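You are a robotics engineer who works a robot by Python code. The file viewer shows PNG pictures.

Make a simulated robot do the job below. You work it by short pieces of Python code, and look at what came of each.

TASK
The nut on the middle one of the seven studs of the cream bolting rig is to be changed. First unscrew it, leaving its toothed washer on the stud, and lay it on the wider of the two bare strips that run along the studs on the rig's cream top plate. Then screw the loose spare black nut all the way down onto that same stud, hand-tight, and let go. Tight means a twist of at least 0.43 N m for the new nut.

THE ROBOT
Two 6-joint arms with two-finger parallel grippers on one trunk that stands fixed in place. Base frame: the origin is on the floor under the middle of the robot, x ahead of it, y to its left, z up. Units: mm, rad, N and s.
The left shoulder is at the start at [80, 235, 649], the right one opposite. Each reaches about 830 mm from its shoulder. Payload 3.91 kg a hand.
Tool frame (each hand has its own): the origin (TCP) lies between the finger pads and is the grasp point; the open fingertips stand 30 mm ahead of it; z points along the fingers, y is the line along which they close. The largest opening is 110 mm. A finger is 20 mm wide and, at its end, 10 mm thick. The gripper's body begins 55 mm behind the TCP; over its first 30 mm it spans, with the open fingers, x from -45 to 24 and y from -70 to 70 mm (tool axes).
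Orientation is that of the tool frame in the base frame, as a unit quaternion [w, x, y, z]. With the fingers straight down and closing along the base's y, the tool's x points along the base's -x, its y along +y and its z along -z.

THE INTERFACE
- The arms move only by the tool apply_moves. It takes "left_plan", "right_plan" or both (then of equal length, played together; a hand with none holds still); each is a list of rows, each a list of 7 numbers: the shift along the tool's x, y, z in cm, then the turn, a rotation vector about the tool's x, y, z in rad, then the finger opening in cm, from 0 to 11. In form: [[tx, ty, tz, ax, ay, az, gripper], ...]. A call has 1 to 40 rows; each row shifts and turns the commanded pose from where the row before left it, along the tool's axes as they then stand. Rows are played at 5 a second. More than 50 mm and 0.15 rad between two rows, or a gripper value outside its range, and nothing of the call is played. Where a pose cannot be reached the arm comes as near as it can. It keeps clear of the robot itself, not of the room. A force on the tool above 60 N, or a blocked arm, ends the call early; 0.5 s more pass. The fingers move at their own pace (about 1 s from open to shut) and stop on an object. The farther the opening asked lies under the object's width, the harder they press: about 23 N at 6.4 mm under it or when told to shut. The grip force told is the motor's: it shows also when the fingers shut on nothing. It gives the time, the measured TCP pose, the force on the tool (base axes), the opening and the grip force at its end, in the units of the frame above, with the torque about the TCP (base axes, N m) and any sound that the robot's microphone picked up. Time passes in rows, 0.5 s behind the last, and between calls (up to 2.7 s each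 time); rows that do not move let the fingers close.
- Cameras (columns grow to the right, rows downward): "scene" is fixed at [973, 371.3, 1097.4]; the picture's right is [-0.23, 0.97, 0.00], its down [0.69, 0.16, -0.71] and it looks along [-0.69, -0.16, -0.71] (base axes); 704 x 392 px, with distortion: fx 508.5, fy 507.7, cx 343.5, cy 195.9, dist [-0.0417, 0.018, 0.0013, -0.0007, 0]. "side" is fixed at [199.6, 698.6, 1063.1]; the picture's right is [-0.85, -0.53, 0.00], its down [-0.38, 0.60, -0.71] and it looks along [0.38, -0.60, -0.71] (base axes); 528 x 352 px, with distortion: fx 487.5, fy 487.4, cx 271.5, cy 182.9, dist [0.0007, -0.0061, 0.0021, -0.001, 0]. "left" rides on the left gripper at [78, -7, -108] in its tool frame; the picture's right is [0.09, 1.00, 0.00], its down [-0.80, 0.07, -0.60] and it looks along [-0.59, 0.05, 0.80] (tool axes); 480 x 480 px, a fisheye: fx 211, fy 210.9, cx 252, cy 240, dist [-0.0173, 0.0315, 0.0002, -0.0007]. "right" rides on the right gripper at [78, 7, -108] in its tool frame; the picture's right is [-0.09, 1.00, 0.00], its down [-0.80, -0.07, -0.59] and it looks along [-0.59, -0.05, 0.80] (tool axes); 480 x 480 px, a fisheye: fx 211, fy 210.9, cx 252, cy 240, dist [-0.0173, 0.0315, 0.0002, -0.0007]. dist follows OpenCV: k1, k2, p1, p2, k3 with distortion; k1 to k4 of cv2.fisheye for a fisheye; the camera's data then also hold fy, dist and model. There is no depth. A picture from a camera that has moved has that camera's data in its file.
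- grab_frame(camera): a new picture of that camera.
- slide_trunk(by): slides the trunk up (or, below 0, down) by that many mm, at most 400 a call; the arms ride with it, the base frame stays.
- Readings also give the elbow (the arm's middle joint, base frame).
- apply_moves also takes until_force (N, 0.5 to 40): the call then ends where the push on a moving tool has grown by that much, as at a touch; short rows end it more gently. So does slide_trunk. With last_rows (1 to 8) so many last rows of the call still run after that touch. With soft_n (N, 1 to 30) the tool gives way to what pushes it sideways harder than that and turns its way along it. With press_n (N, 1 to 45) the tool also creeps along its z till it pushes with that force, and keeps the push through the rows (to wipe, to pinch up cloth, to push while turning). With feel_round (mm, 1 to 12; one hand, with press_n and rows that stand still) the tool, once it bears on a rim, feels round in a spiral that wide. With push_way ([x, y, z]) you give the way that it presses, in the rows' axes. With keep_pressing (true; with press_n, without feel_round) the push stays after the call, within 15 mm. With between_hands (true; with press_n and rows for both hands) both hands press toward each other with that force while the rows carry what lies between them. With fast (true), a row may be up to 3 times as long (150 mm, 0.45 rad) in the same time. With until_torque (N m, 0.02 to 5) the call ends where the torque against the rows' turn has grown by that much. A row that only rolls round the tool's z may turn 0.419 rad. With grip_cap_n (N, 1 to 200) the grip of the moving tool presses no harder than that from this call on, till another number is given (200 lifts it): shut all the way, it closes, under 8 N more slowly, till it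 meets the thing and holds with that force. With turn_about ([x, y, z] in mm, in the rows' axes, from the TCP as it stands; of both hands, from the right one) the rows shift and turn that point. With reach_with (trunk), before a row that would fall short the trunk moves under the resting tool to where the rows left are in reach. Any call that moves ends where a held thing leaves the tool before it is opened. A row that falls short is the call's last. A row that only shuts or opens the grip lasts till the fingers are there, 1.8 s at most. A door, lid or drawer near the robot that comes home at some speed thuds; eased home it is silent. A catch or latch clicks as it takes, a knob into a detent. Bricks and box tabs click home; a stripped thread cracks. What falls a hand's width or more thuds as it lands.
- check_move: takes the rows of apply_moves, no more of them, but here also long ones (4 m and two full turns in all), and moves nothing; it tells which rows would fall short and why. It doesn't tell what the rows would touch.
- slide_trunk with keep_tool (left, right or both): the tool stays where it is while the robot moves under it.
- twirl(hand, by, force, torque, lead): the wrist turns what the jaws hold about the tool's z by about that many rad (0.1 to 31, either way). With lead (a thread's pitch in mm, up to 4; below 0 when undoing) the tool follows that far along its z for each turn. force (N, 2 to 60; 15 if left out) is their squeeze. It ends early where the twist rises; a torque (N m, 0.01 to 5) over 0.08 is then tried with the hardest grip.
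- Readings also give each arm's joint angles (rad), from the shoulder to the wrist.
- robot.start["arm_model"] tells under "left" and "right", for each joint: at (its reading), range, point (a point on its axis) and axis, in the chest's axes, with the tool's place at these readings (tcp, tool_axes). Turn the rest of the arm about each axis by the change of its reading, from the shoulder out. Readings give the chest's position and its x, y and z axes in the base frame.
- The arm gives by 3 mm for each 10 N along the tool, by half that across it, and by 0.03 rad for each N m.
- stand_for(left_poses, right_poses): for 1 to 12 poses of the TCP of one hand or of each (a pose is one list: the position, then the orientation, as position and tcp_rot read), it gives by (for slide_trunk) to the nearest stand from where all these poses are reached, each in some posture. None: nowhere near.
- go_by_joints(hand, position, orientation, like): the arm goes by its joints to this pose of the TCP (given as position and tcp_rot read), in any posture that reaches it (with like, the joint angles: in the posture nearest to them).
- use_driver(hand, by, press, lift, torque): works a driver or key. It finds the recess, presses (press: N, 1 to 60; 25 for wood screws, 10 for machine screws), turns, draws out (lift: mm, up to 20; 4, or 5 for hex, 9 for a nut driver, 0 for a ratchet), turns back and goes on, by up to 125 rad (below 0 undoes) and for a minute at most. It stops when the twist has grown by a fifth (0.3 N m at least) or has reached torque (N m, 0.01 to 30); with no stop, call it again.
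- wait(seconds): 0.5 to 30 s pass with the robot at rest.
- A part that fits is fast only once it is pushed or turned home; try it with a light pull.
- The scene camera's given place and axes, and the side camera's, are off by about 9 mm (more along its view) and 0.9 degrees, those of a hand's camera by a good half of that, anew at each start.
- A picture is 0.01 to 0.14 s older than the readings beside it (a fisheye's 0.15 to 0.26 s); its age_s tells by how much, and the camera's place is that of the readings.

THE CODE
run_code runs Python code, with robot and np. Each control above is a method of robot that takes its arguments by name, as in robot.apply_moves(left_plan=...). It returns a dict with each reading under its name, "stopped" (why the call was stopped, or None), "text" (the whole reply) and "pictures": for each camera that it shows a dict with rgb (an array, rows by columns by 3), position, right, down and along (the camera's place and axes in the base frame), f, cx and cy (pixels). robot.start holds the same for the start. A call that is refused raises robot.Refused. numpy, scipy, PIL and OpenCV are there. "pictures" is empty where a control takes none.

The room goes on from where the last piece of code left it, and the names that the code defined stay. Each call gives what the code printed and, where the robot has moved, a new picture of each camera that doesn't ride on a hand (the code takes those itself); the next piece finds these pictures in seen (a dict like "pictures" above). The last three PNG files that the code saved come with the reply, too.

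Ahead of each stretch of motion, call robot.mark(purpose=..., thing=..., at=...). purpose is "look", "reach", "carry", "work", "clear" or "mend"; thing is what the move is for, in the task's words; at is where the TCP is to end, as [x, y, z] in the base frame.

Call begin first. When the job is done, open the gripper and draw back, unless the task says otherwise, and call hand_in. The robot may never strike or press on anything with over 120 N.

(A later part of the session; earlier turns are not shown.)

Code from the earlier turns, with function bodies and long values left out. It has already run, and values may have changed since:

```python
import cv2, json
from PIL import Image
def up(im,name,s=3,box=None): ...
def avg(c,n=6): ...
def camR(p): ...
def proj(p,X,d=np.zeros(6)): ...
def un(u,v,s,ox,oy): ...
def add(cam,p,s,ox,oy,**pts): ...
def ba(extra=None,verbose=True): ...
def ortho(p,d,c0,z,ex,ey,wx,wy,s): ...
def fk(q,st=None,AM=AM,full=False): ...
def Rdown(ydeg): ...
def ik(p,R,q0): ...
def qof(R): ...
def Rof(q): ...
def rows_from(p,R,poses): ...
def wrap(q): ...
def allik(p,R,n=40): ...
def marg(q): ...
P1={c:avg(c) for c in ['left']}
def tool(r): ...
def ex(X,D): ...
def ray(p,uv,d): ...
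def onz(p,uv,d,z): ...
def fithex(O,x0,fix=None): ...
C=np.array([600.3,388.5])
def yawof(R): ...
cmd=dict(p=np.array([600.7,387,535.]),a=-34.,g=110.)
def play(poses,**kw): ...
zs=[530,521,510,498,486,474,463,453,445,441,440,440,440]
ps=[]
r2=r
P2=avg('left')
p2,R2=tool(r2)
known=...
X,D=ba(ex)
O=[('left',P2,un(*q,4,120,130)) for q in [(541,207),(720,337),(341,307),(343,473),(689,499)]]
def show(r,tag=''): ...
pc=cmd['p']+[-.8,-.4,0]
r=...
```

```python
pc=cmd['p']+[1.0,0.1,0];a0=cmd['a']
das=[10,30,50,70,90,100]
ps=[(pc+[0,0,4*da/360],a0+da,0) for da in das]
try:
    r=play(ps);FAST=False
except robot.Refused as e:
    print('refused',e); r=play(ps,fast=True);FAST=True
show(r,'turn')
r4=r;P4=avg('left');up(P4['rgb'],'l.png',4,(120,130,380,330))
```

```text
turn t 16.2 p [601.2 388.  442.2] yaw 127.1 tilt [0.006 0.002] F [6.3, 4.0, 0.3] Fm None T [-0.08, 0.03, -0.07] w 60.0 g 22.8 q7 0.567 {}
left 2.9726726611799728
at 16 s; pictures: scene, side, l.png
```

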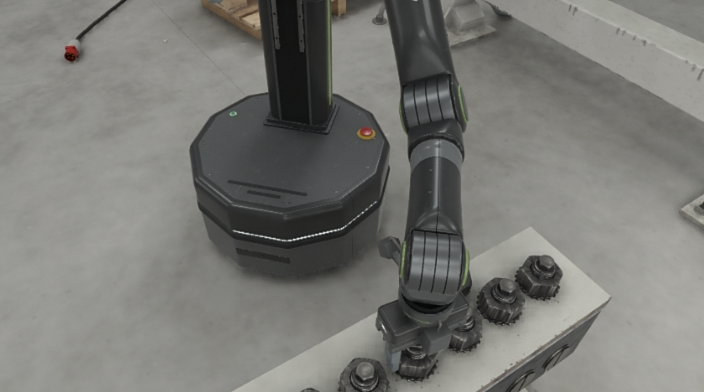

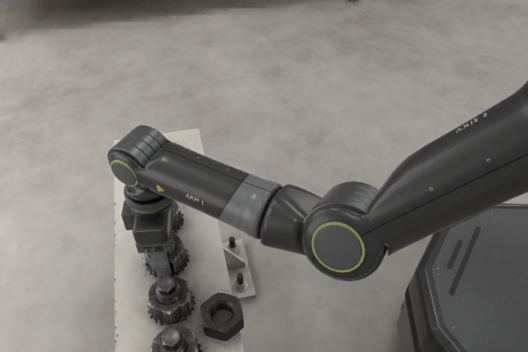

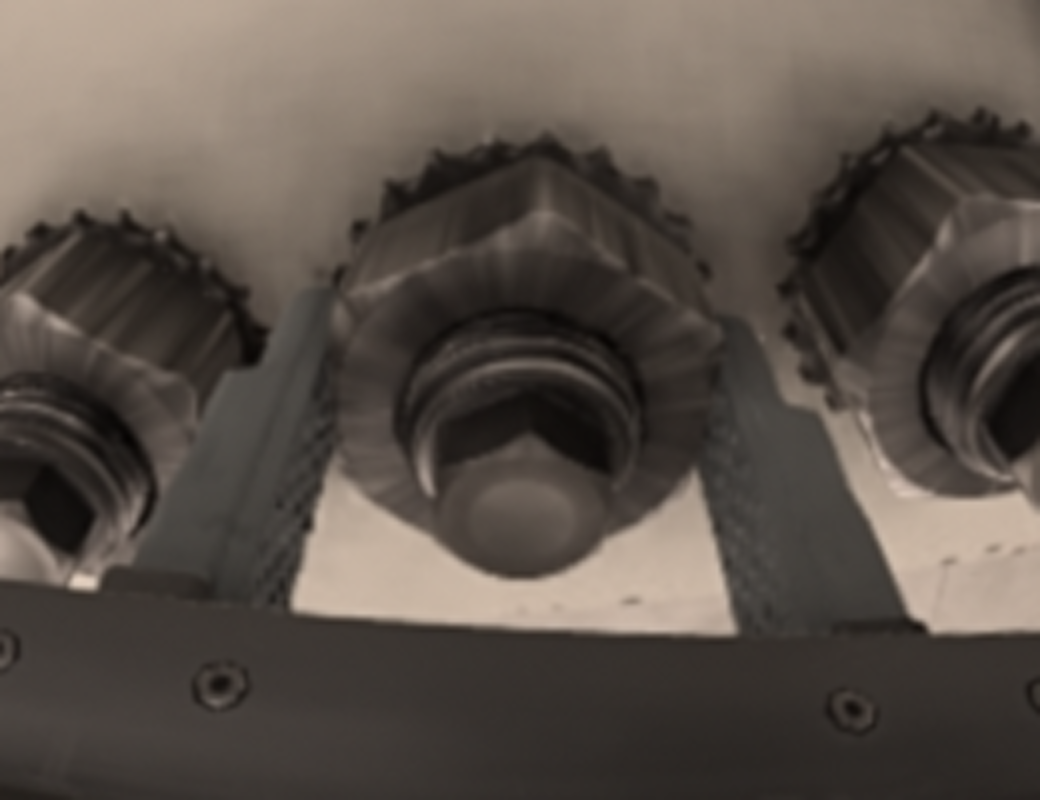

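```python
def prof(total,vmax=23.5):
    T=abs(total)
    n=1
    while True:
        w=np.ones(n); 
        if n>=3: w[0]=w[-1]=.5
        if T/w.sum()<=vmax: break
        n+=1
    return np.sign(total)*np.cumsum(w)*T/w.sum()
def turnposes(p,a,total,g,lead=4,dxy=(0,0),vmax=23.5):
    return [(p+[dxy[0]*da/total,dxy[1]*da/total,lead*da/360],a+da,g) for da in prof(total,vmax)]
r=play(turnposes(cmd['p'],cmd['a'],120,0,dxy=(.9,.4)));show(r,'turn');turned=280
print(cmd)
OP=74.5
if np.linalg.norm(r['left_wrist_force'])<10:
    p,a=cmd['p'],cmd['a']
    r=play([(p,a,OP)]+turnposes(p,a,-300,OP,lead=0)+[(p,a-300,0)]);show(r,'back')
    P5=avg('left');up(P5['rgb'],'l.png',4,(120,130,380,330))
```

```text
turn t 17.9 p [600.8 389.5 442.5] yaw -112.4 tilt [-0.002  0.   ] F [-4.9, 0.6, 2.5] Fm None T [0.0, -0.07, -0.05] w 60.0 g 23.5 q7 2.67 {}
{'p': array([601.4  , 388.6  , 443.111]), 'a': np.float64(247.5), 'g': 0}
back t 23.8 p [601.3 388.9 442.5] yaw -52.6 tilt [-0.004  0.001] F [-0.9, 2.6, 1.0] Fm None T [0.06, -0.04, 0.01] w 60.0 g 23.4 q7 -2.571 {}
left 4.940490403248842
at 24 s; pictures: scene, side, l.png
```

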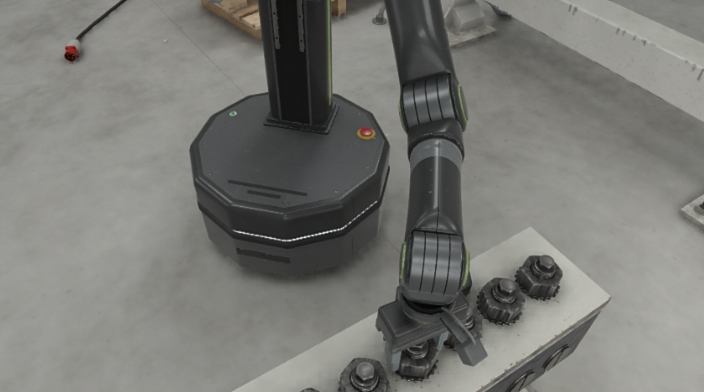

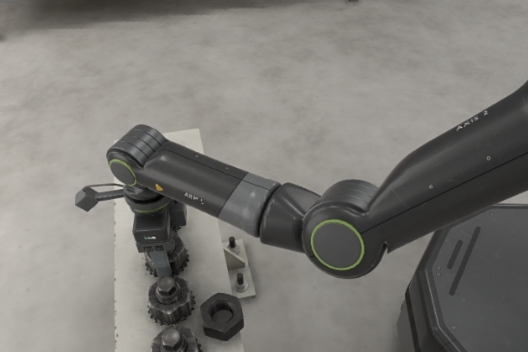

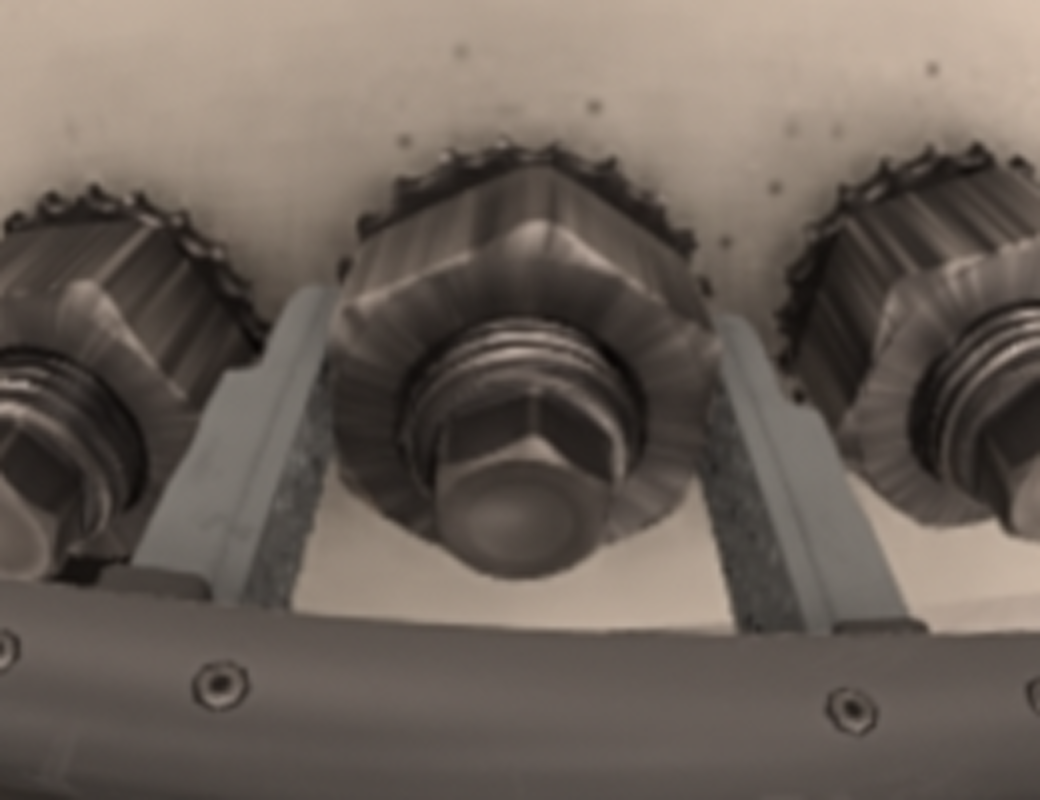

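```python
def stroke(sign,regrip=True,total=300,dxy=(0,0),dz=0,**kw):
    p,a=cmd['p'].copy(),cmd['a'];ps=[]
    if regrip:
        ps=[(p,a,OP)]+turnposes(p,a,-sign*300,OP,lead=dz*360/(-sign*300),dxy=dxy)
        p,a=ps[-1][0],ps[-1][1];ps+=[(p,a,0)];dxy=(0,0)
    ps+=turnposes(p,a,sign*total,0,dxy=dxy)
    return play(ps,**kw)
def snap(n=4):
    ims=[robot.grab_frame(camera='left')['pictures']['left'] for i in range(n)]
    p=dict(ims[-1]);p['rgb']=np.mean([i['rgb'] for i in ims],0).astype(np.uint8);return p
def sheet(L,name='l.png',s=3,box=(160,140,340,300),cols=3):
    T=[cv2.resize(p['rgb'][box[1]:box[3],box[0]:box[2]],None,fx=s,fy=s,interpolation=cv2.INTER_CUBIC) for p in L]
    cols=min(cols,len(T))
    while len(T)%cols: T.append(T[0]*0)
    im=np.vstack([np.hstack(T[i:i+cols]) for i in range(0,len(T),cols)])
    Image.fromarray((255*(im/255.)**.75).astype(np.uint8)).save(name)
def ok(r): return r['stopped'] is None and np.linalg.norm(r['left_wrist_force'][:2])<14 and abs(r['left_wrist_force'][2])<7 and abs(r['left_width']-60)<1
L=[]
for i in range(3):
    r=stroke(1,regrip=i>0,dxy=(-.5,0) if i==0 else (0,0));turned+=300;show(r,turned);L.append(snap())
    if not ok(r): break
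sheet(L);print(cmd)
```

```text
580 t 26.9 p [602.5 388.8 446.2] yaw -112.6 tilt [ 0. -0.] F [-0.8, -2.3, -1.5] Fm None T [0.18, -0.14, -0.07] w 60.0 g 23.3 q7 2.67 {}
880 t 34.8 p [601.4 387.6 448.7] yaw -112.5 tilt [0.002 0.002] F [0.5, -0.7, -1.4] Fm None T [-0.05, 0.09, -0.04] w 60.0 g 22.6 q7 2.674 {}
1180 t 42.5 p [600.9 389.6 454.8] yaw -112.7 tilt [-0.003  0.005] F [0.0, -0.9, -1.7] Fm None T [-0.14, -0.17, -0.08] w 59.8 g 22.7 q7 2.674 {}
{'p': array([600.9  , 388.6  , 453.111]), 'a': np.float64(247.5), 'g': 0}
at 42 s; pictures: scene, side, l.png
```

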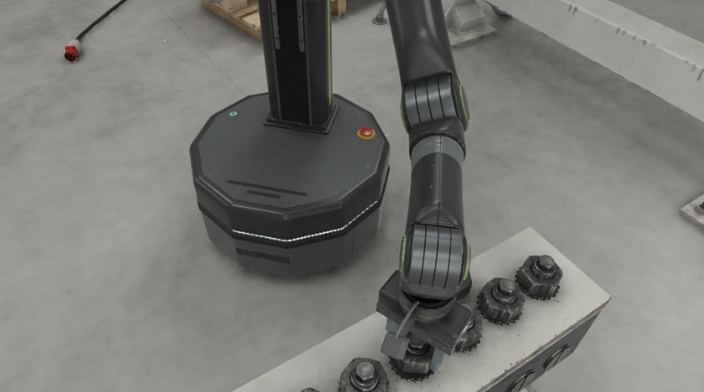

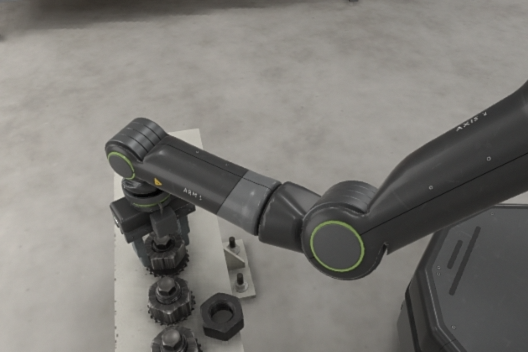

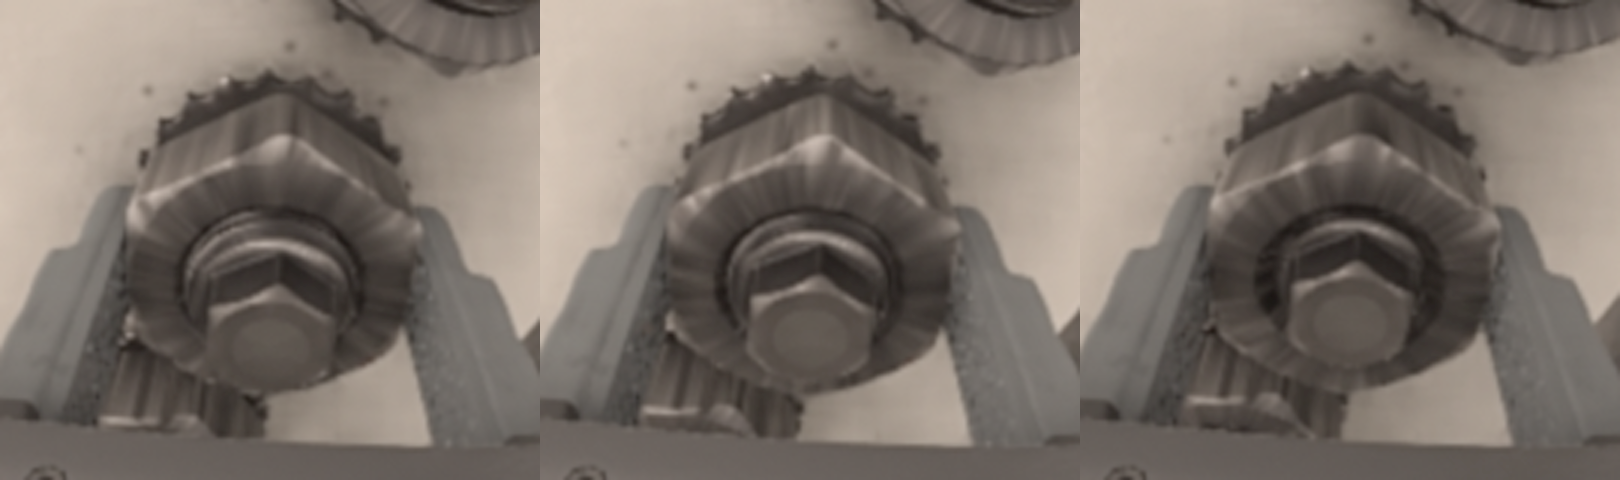

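```python
L=[]
for i in range(4):
    r=stroke(1);turned+=300;show(r,turned);L.append(snap())
    if not ok(r) or r['left_wrist_force'][2]<-3.2 or r['left_wrist_torque'][2]>-.015: break
sheet(L);print(cmd)
```

```text
1480 t 50.1 p [601.1 389.  457.4] yaw -112.5 tilt [ 0.002 -0.   ] F [0.2, -0.5, -2.1] Fm None T [-0.07, -0.09, -0.1] w 59.8 g 23.1 q7 2.681 {}
1780 t 57.7 p [600.5 390.5 459.8] yaw -112.6 tilt [-0.002  0.   ] F [-0.5, 1.7, -2.0] Fm None T [-0.02, -0.16, -0.06] w 59.8 g 23.2 q7 2.681 {}
2080 t 65.4 p [601.4 389.8 463.4] yaw -112.4 tilt [-0.002 -0.002] F [1.0, -1.9, -1.1] Fm None T [0.25, -0.02, -0.06] w 59.8 g 23.1 q7 2.686 {}
2380 t 73.0 p [600.8 388.4 468.7] yaw -112.6 tilt [ 0.002 -0.   ] F [0.1, 0.2, 0.1] Fm None T [-0.04, -0.06, -0.04] w 59.8 g 22.3 q7 2.688 {}
{'p': array([600.9  , 388.6  , 466.444]), 'a': np.float64(247.5), 'g': 0}
at 73 s; pictures: scene, side, l.png
```

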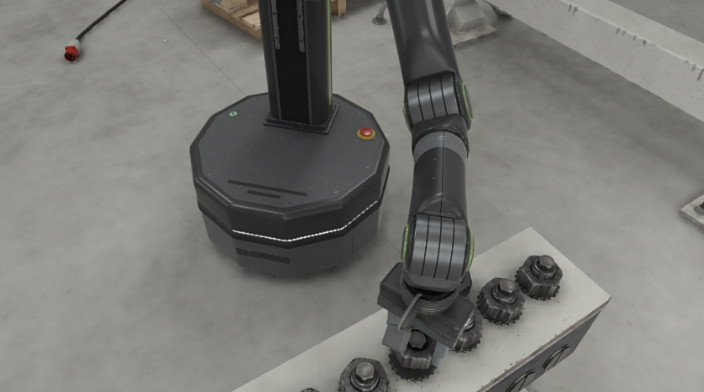

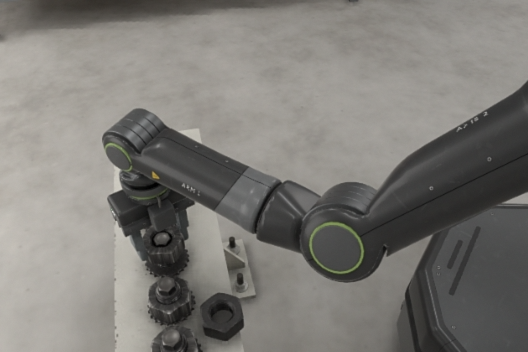

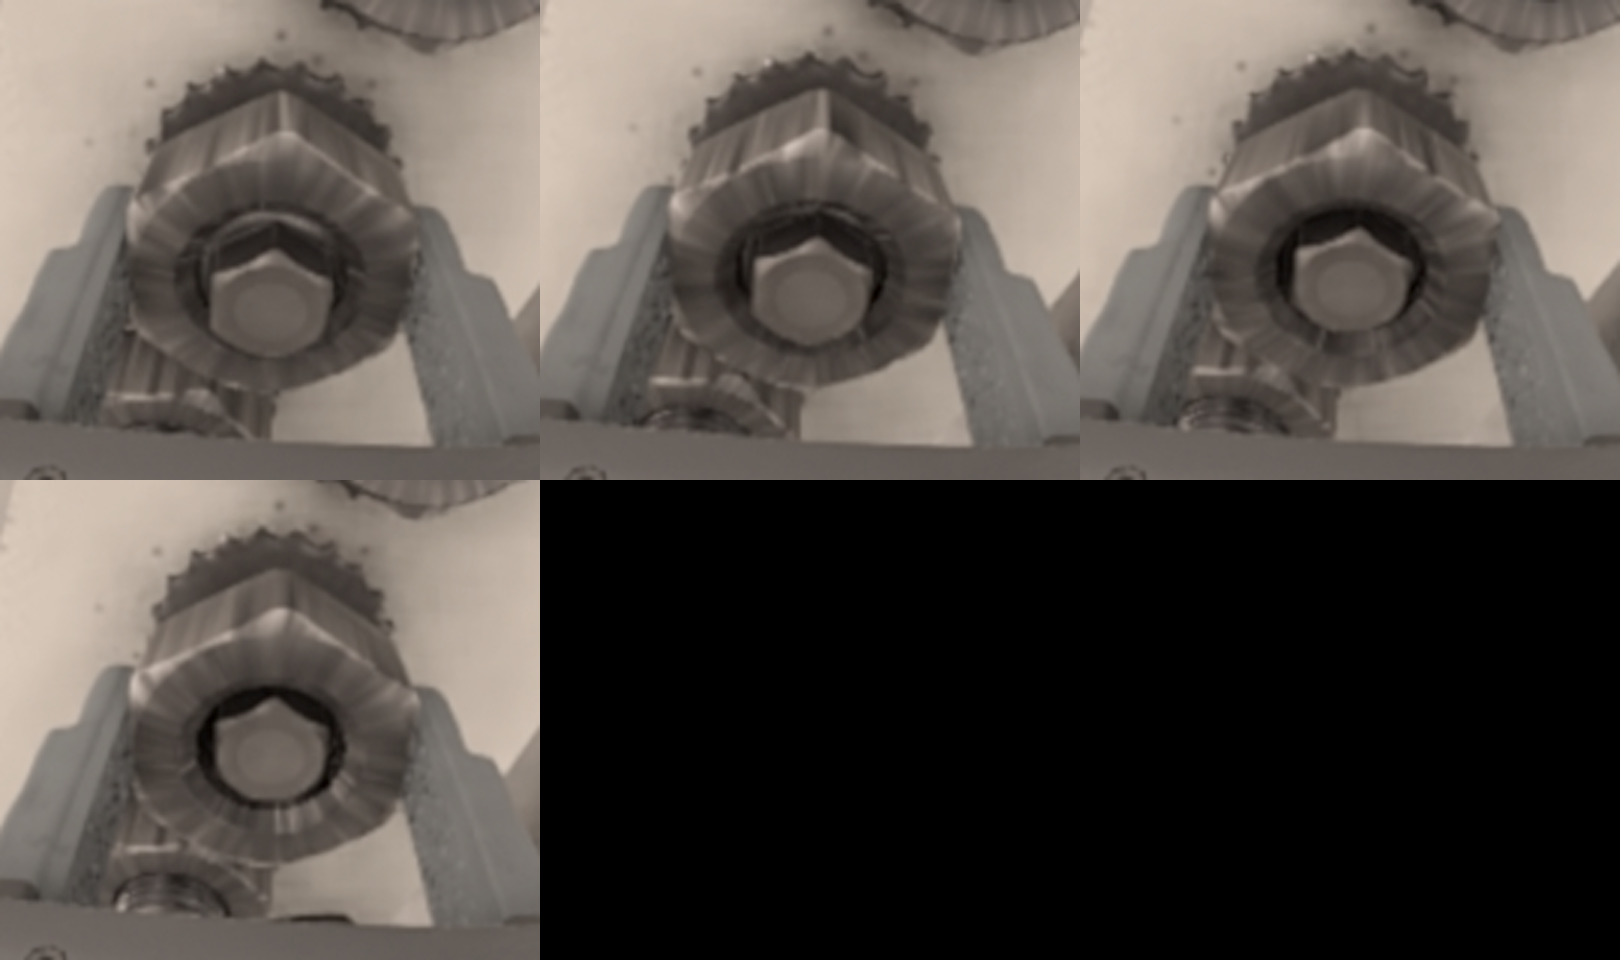

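```python
L=[]
for i in range(3):
    r=stroke(1);turned+=300;show(r,turned);L.append(snap())
    if not ok(r) or r['left_wrist_force'][2]<-2.9 or r['left_wrist_torque'][2]>-.025: break
sheet(L);print(cmd)
up(avg('scene')['rgb'],'s.png',8,(350,290,480,392));up(avg('side')['rgb'],'s2.png',8,(110,190,230,300))
```

```text
2680 t 80.7 p [600.8 389.2 474.1] yaw -112.4 tilt [-0.    -0.002] F [-4.3, -0.5, -0.9] Fm None T [0.05, -0.1, -0.05] w 59.8 g 22.9 q7 2.695 {}
2980 t 88.5 p [601.6 389.7 477.6] yaw -112.5 tilt [-0.004  0.003] F [-0.1, -2.2, 0.6] Fm None T [0.0, -0.08, -0.11] w 59.8 g 23.2 q7 2.695 {}
3280 t 96.1 p [601.5 388.7 480.3] yaw -112.4 tilt [-0.004  0.003] F [0.4, -1.8, -0.7] Fm None T [0.06, -0.06, -0.06] w 59.9 g 23.4 q7 2.7 {}
{'p': array([600.9  , 388.6  , 476.444]), 'a': np.float64(247.5), 'g': 0}
scene 0.6633013847815907
side 0.665276205364906
at 96 s; pictures: scene, side, l.png, s.png, s2.png
```

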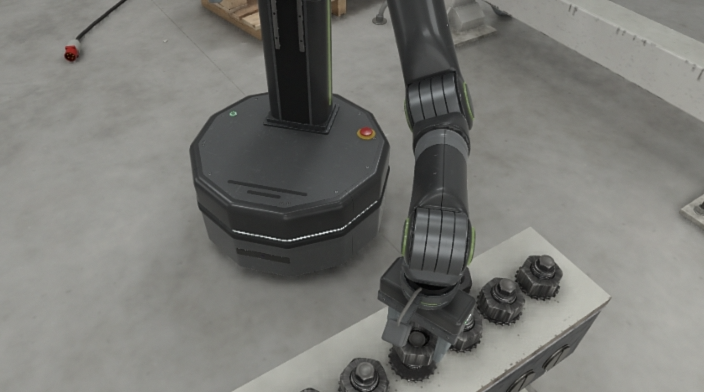

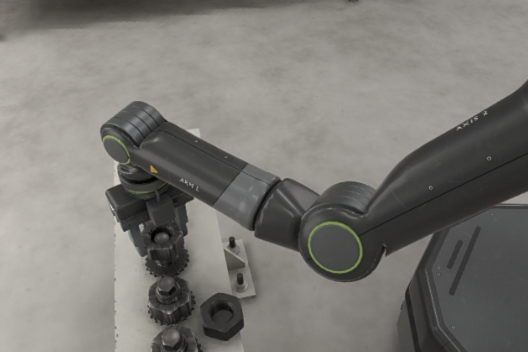

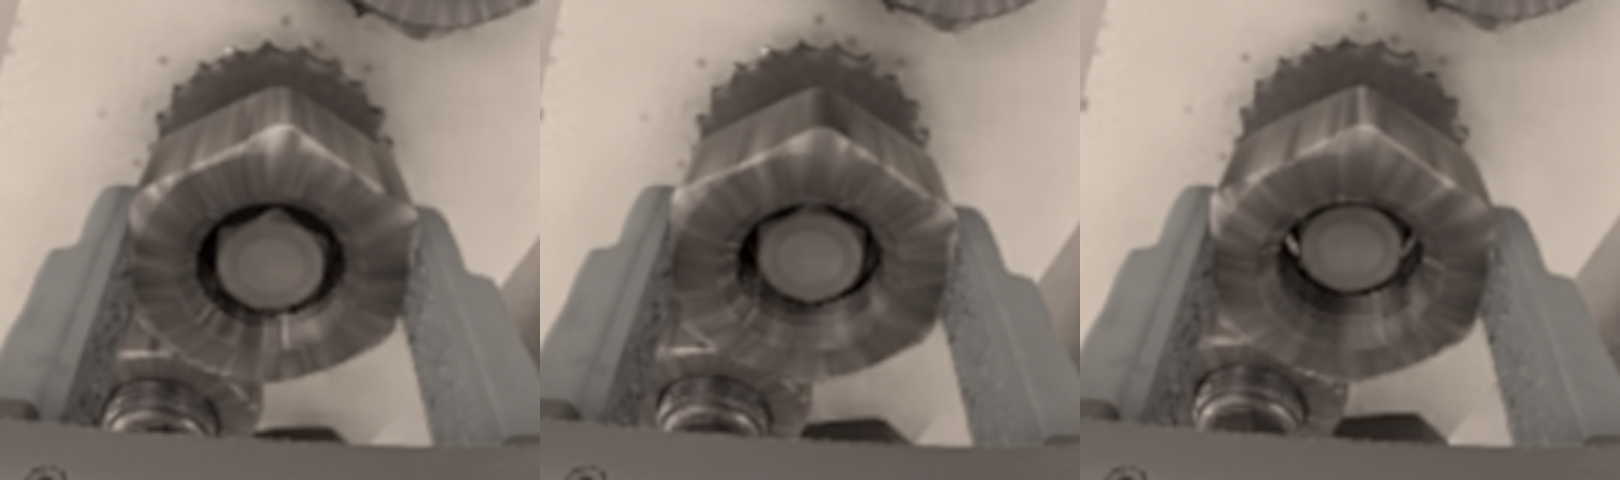

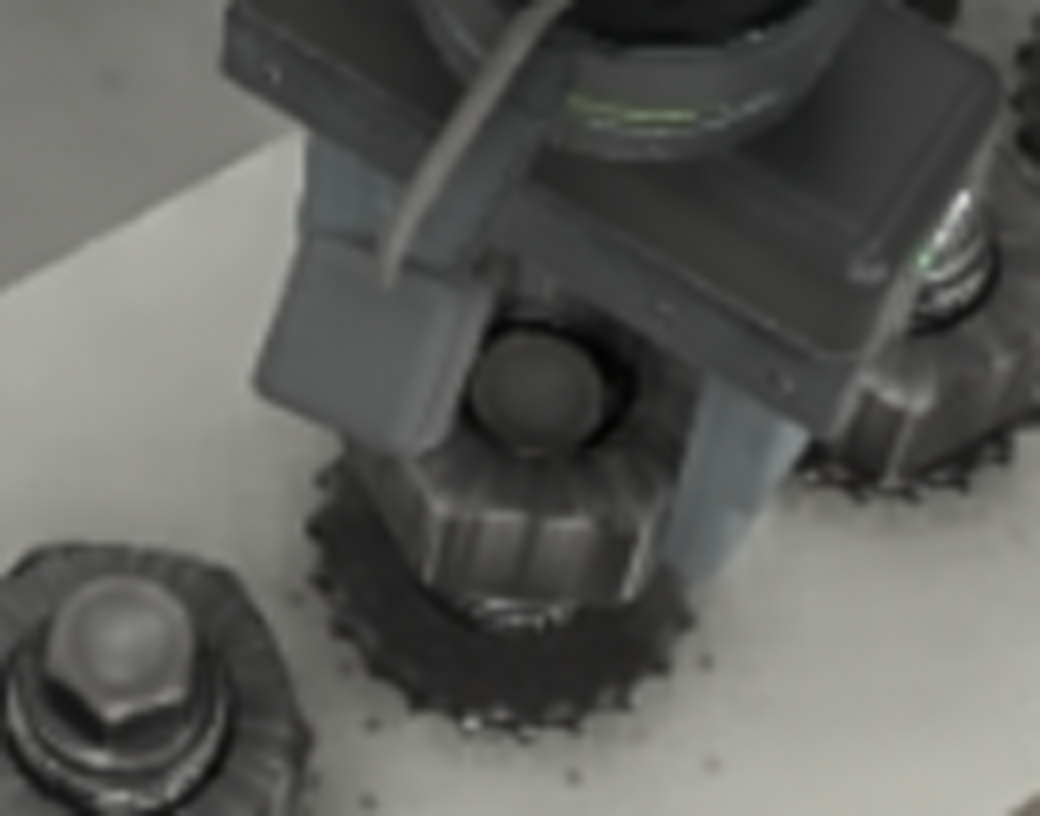

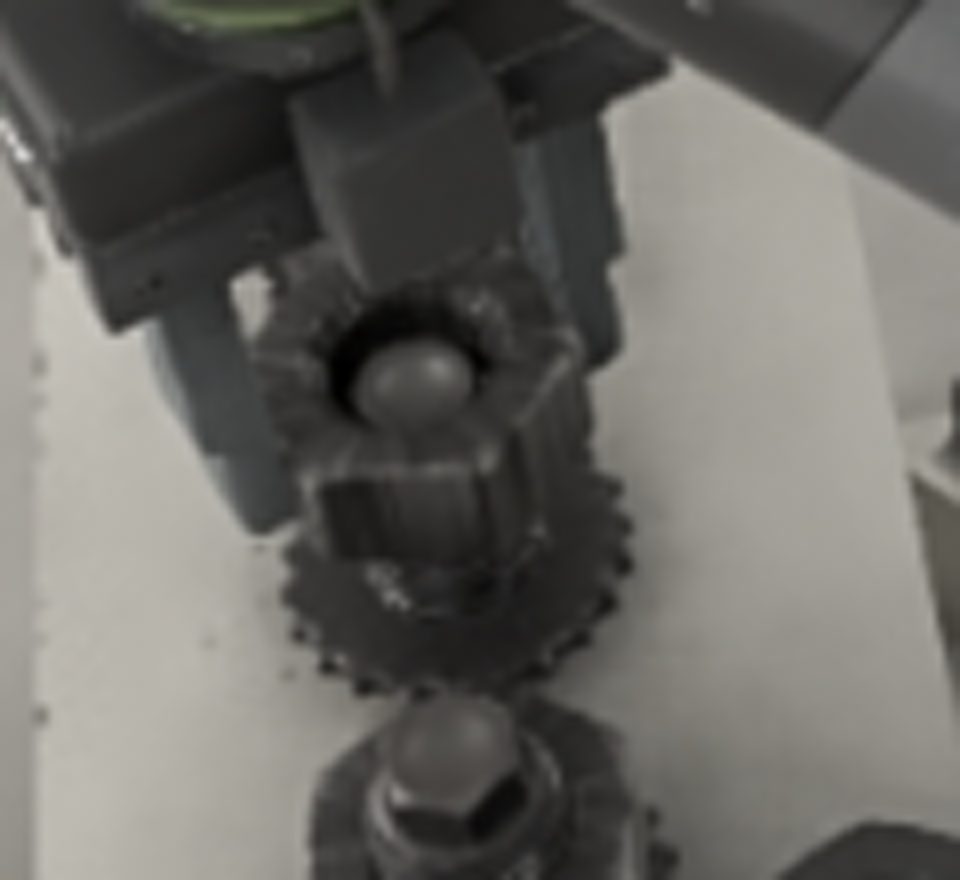

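```python
print(r['chest position'],r['left_joint angles'],fk(np.array(r['left_joint angles']),r)[0],fk(np.array(r2['left_joint angles']),r2)[0])
cmd['p'][2]=480.0
r=stroke(1,dz=-3);turned+=300;show(r,turned);L=L[-2:]+[snap()]
sheet(L);print(cmd)
print(r['chest position'],r['left_joint angles'],fk(np.array(r['left_joint angles']),r)[0])
up(avg('scene')['rgb'],'s.png',8,(350,290,480,392))
```

```text
[4.3, 1.7, 880.2] [0.634, 0.442, 0.0, 1.082, 0.405, -1.738, 2.7] [599.791 387.814 483.679] [599.369 387.138 442.633]
3580 t 103.7 p [601.4 388.6 481.5] yaw -112.5 tilt [-0.002  0.   ] F [-0.7, -0.8, -1.4] Fm None T [0.1, -0.05, -0.06] w 59.9 g 23.2 q7 2.698 {}
{'p': array([600.9  , 388.6  , 480.333]), 'a': np.float64(247.5), 'g': 0}
[4.4, 1.8, 880.2] [0.635, 0.443, 0.0, 1.084, 0.407, -1.74, 2.698] [600.287 387.676 484.891]
scene 0.6628364306514059
at 104 s; pictures: scene, side, l.png, s.png
```

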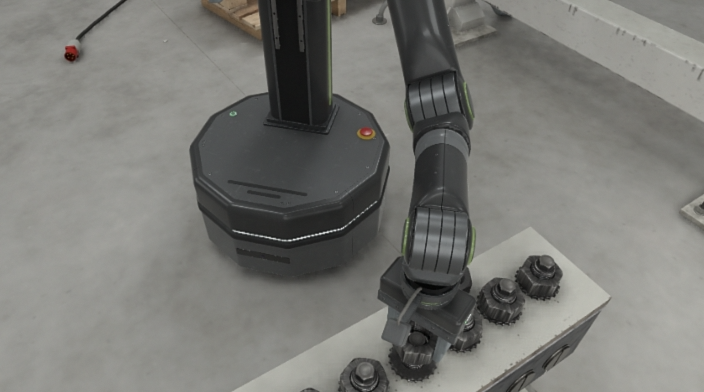

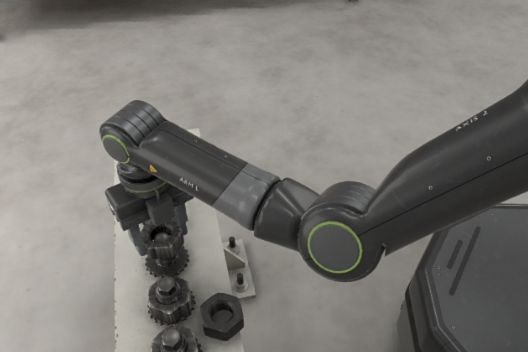

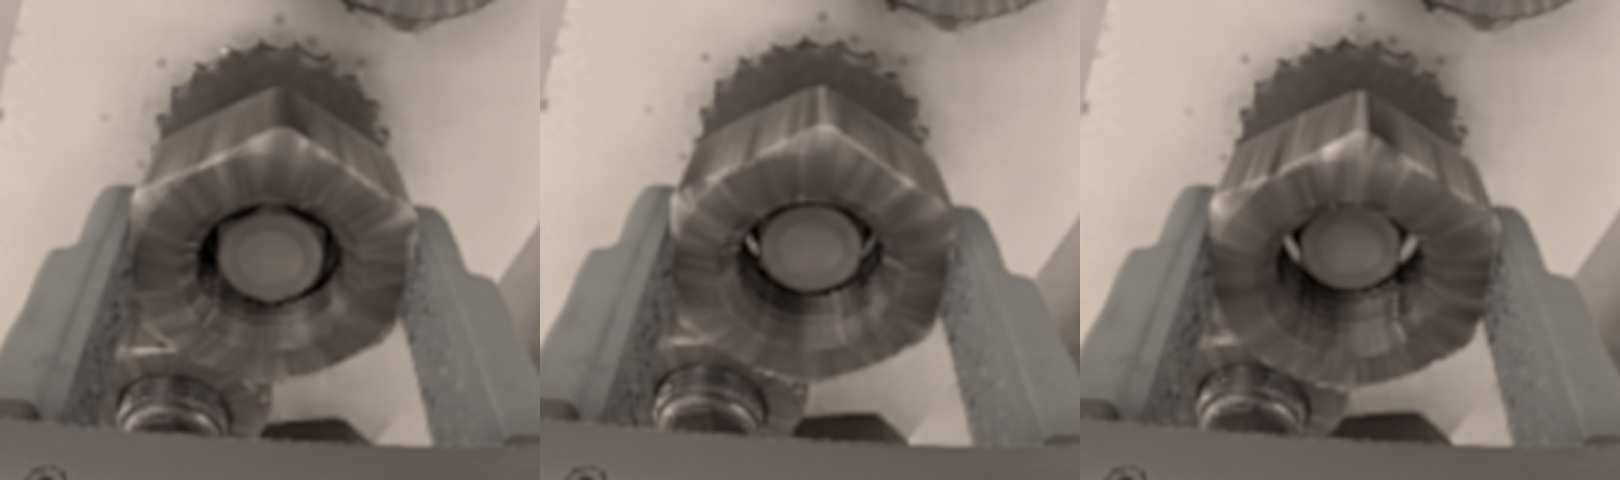

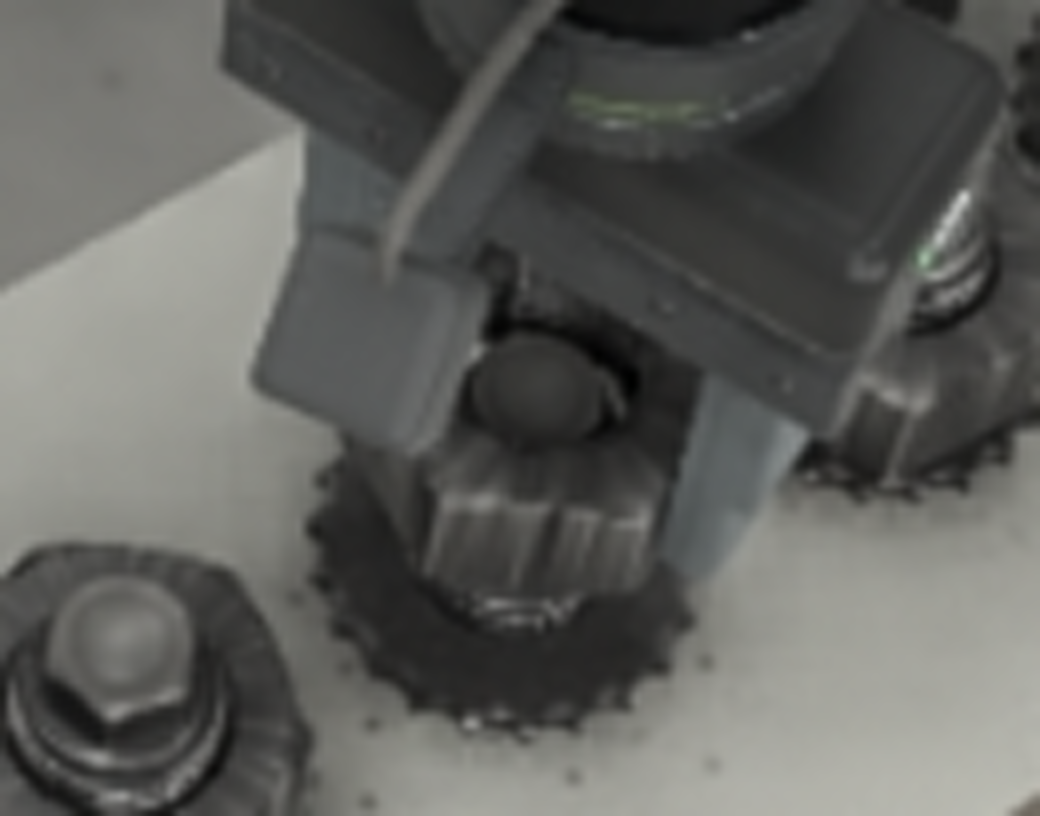

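```python
def stroke_pull(dz):
    p,a=cmd['p'].copy(),cmd['a']
    ps=[(p,a,OP)]+turnposes(p,a,-300,OP,lead=dz*360/-300)
    p,a=ps[-1][0],ps[-1][1];ps+=[(p,a,0)]+turnposes(p,a,300,0)
    p,a=ps[-1][0],ps[-1][1];ps+=[(p+[0,0,2.8],a,0)]*4
    return play(ps)
r=stroke_pull(-.5);turned+=300;show(r,turned);L=L[-2:]+[snap()]
sheet(L);print(cmd)
up(avg('scene')['rgb'],'s.png',8,(350,290,480,392))
```

```text
3880 t 111.8 p [601.  388.9 487.6] yaw -112.6 tilt [-0.004 -0.001] F [0.3, 1.0, -4.4] Fm [0.1, 0.13, -4.54] T [-0.02, -0.04, 0.0] w 59.9 g 23.0 q7 2.7 {}
{'p': array([600.9  , 388.6  , 485.967]), 'a': np.float64(247.5), 'g': 0}
scene 0.6633368078184368
at 112 s; pictures: scene, side, l.png, s.png
```

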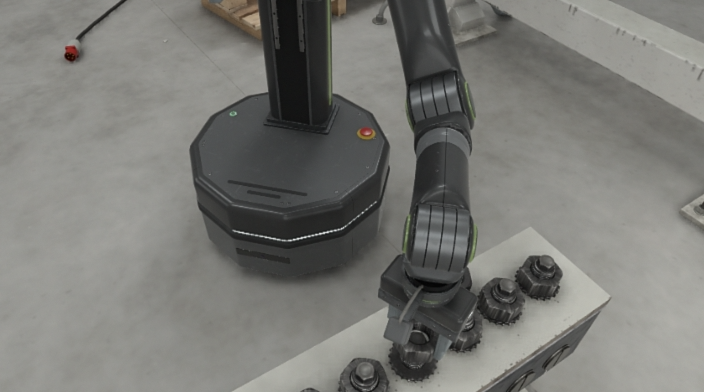

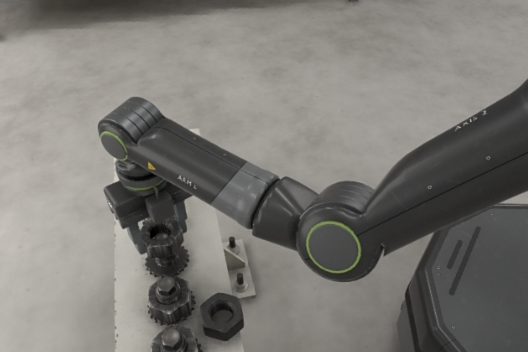

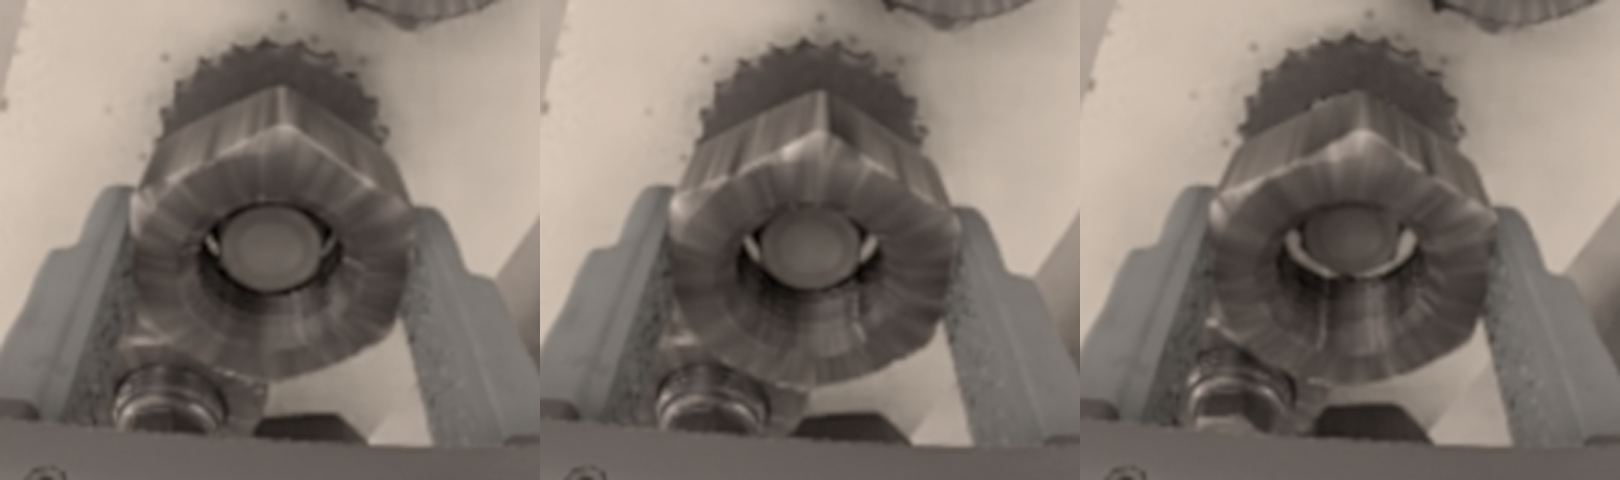

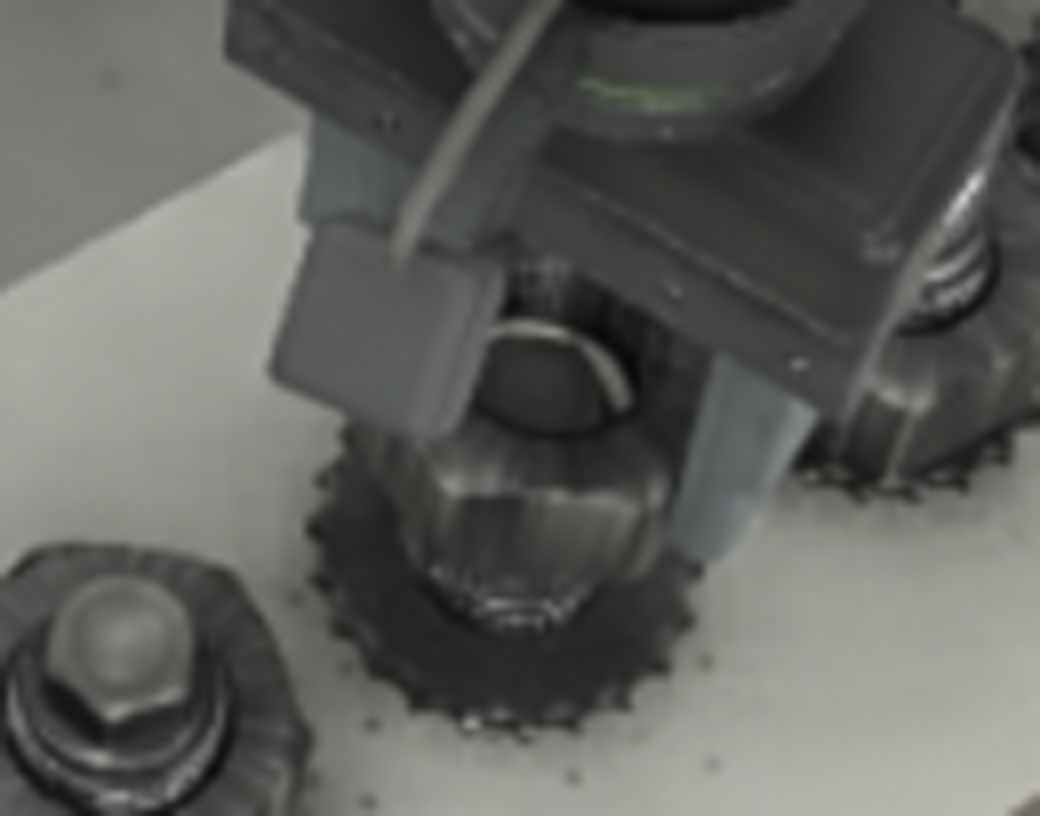

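```python
def sync(r):
    p,R=tool(r);cmd['p']=p.copy()
S=np.array([600.9,388.7,0]);u=np.array([-.7085,.7057,0]);v=np.cross([0,0,1],u)
lay=S-129*u+63.5*v
robot.mark(purpose='carry',thing='old nut, to the wider bare strip',at=[float(lay[0]),float(lay[1]),439])
cmd['p'][2]=488.5
p=cmd['p'].copy()
r=play([(p+[0,0,d],cmd['a'],0) for d in (2,6,11,16,20)],until_force=7);show(r,'lift')
if r['stopped'] is None and r['left_position'][2]>504:
    p=cmd['p'].copy();a=cmd['a'];ps=[]
    n=12
    for i in range(1,n+1):
        t=i/n;s=t*t*(3-2*t)
        xy=p[:2]*(1-s)+lay[:2]*s+v[:2]*12*np.sin(np.pi*s)
        z=p[2]+9*np.sin(np.pi*min(1,t/.8))-(18*((t-.8)/.2)**1.5 if t>.8 else 0)
        ps.append(([*xy,z],a+(225-a)*s,0))
    ps+=[([*lay[:2],z],225,0) for z in (483,479,478)]
    r=play(ps);show(r,'over');r6=r
    P6=snap();up(P6['rgb'],'l.png',4,(110,110,390,330))
    up(avg('side')['rgb'],'s2.png',6,(100,120,260,300))
```

```text
lift t 113.3 p [601.3 388.5 509.1] yaw -112.7 tilt [-0.004 -0.001] F [0.9, 0.8, -3.7] Fm None T [-0.02, -0.01, -0.01] w 59.9 g 22.7 q7 2.716 {}
over t 116.5 p [648.2 253.8 478. ] yaw -135.0 tilt [-0.004 -0.   ] F [-0.5, 1.1, -4.7] Fm None T [-0.01, 0.0, 0.0] w 59.9 g 22.7 q7 2.429 {}
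side 0.6649402047731625
at 117 s; pictures: scene, side, l.png, s2.png
```

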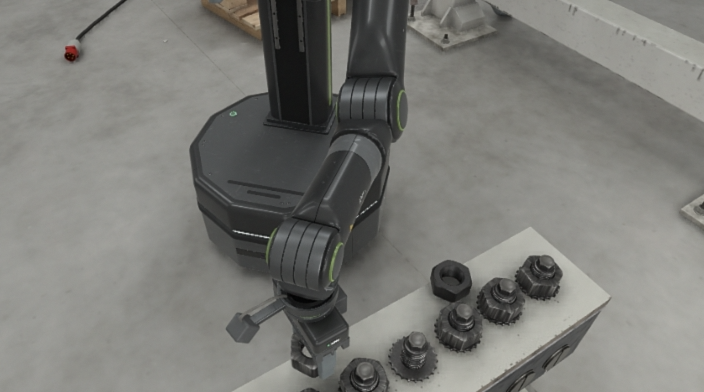

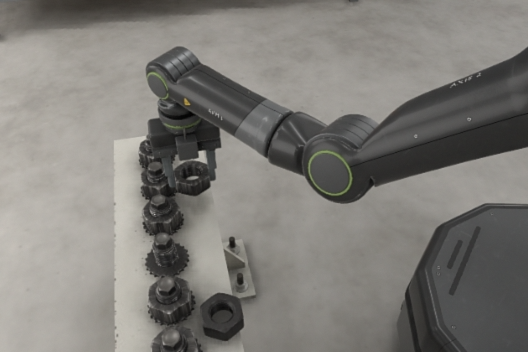

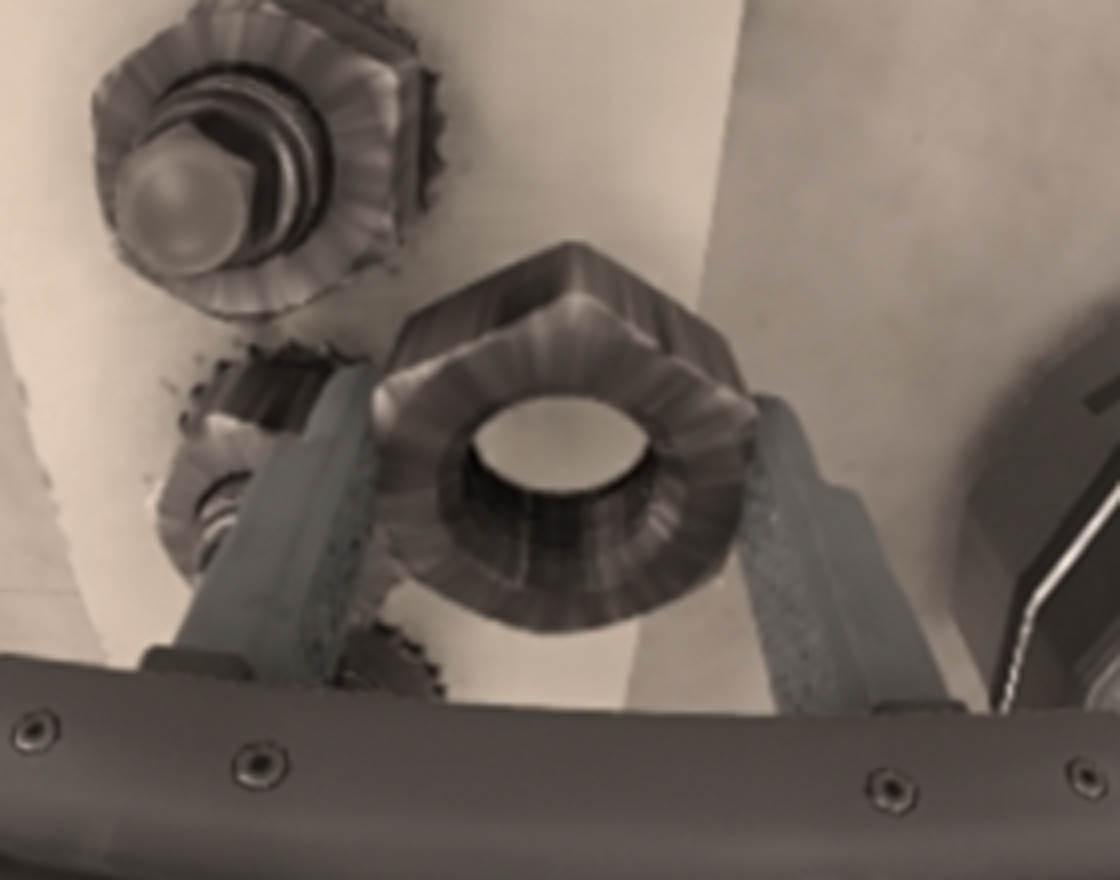

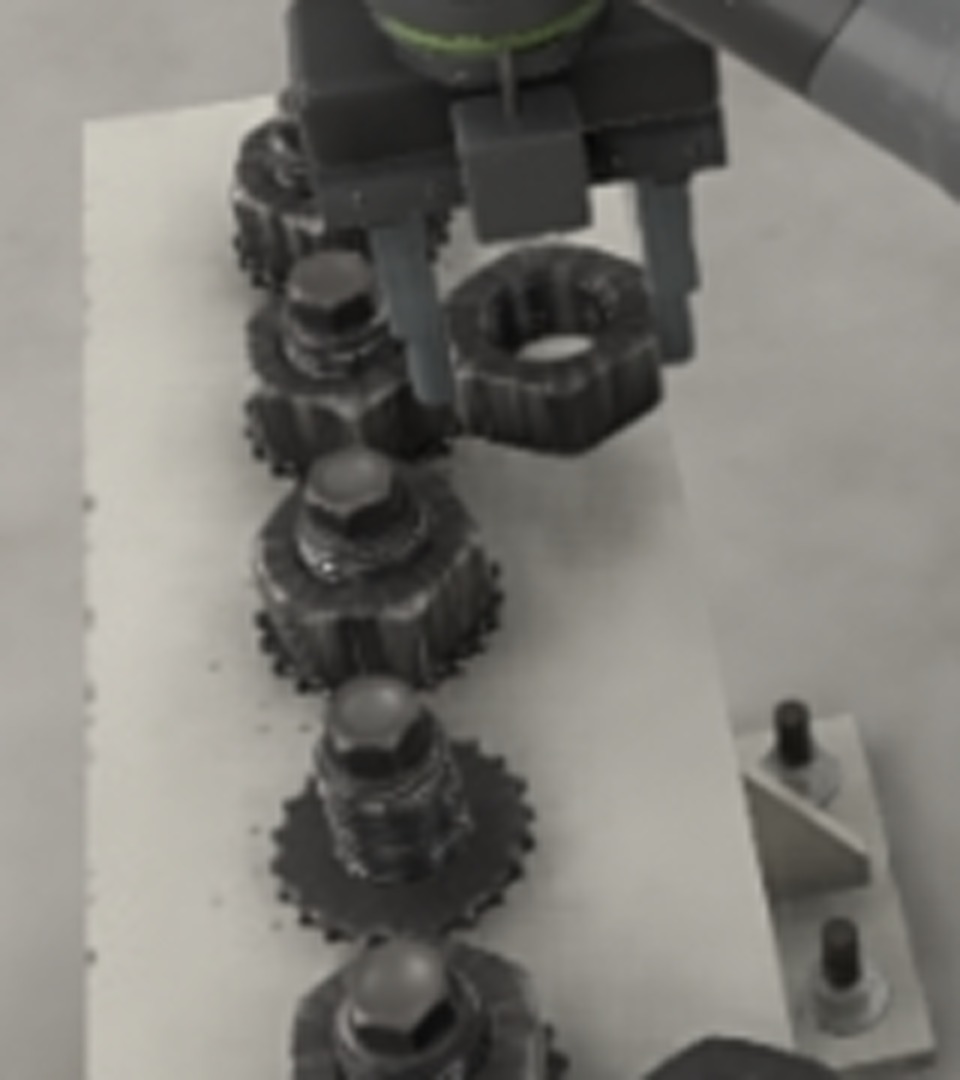

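```python
p6,R6=tool(r6)
for nm,q,z in [('S5',(184,203),457),('edge',(745,0),399),('edge',(700,295),399),('edge',(628,700),399),('tooth',(444,125),401),('nut',(560,492),478-11)]:
    x=onz(P6,un(*q,4,110,110),D['left'],z);print(nm,x,(x-p6)@u,(x-p6)@v)
```

```text
S5 [721.758 265.14  457.   ] -44.11356456602956 -59.94411850884197
edge [680.484 175.023 399.   ] -78.4656593314864 33.03073192629227
edge [632.761 222.818 399.   ] -10.9260009619416 32.84620824150367
edge [535.843 318.708 399.   ] 125.41034959992072 33.30286009302651
tooth [699.182 239.684 401.   ] -46.08257482000082 -25.976476839519005
nut [647.654 252.129 467.   ] -0.7918706420111404 1.5694057331973423
at 117 s; pictures: none, as the robot has not moved
```

```python
p=cmd['p']+1.5*v-.7*u
r=play([([*p[:2],z],225,0) for z in (473,468,463,458,453,449,446,444,442.5,441,439.5,438,436.5,435,433.5,432)],until_force=3.5);show(r,'down');r7=r
P7=snap();up(P7['rgb'],'l.png',4,(110,110,390,330))
up(avg('side')['rgb'],'s2.png',6,(100,120,260,300))
```

```text
down t 120.2 p [648.  251.8 437.4] yaw -135.0 tilt [-0.004 -0.   ] F [0.8, -0.9, -4.4] Fm None T [0.0, -0.03, 0.01] w 59.9 g 23.1 q7 2.412 {'stopped': "stopped in row 16 (left hand): the force on the tool changed by as much as was asked; the commanded pose now lies on the row's line, as far along as the tool got", 'stopped in row 16 (left hand)': "the force on the tool changed by as much as was asked; the commanded pose now lies on the row's line, as far along as the tool got"}
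side 0.6654823720790171
at 120 s; pictures: scene, side, l.png, s2.png
```

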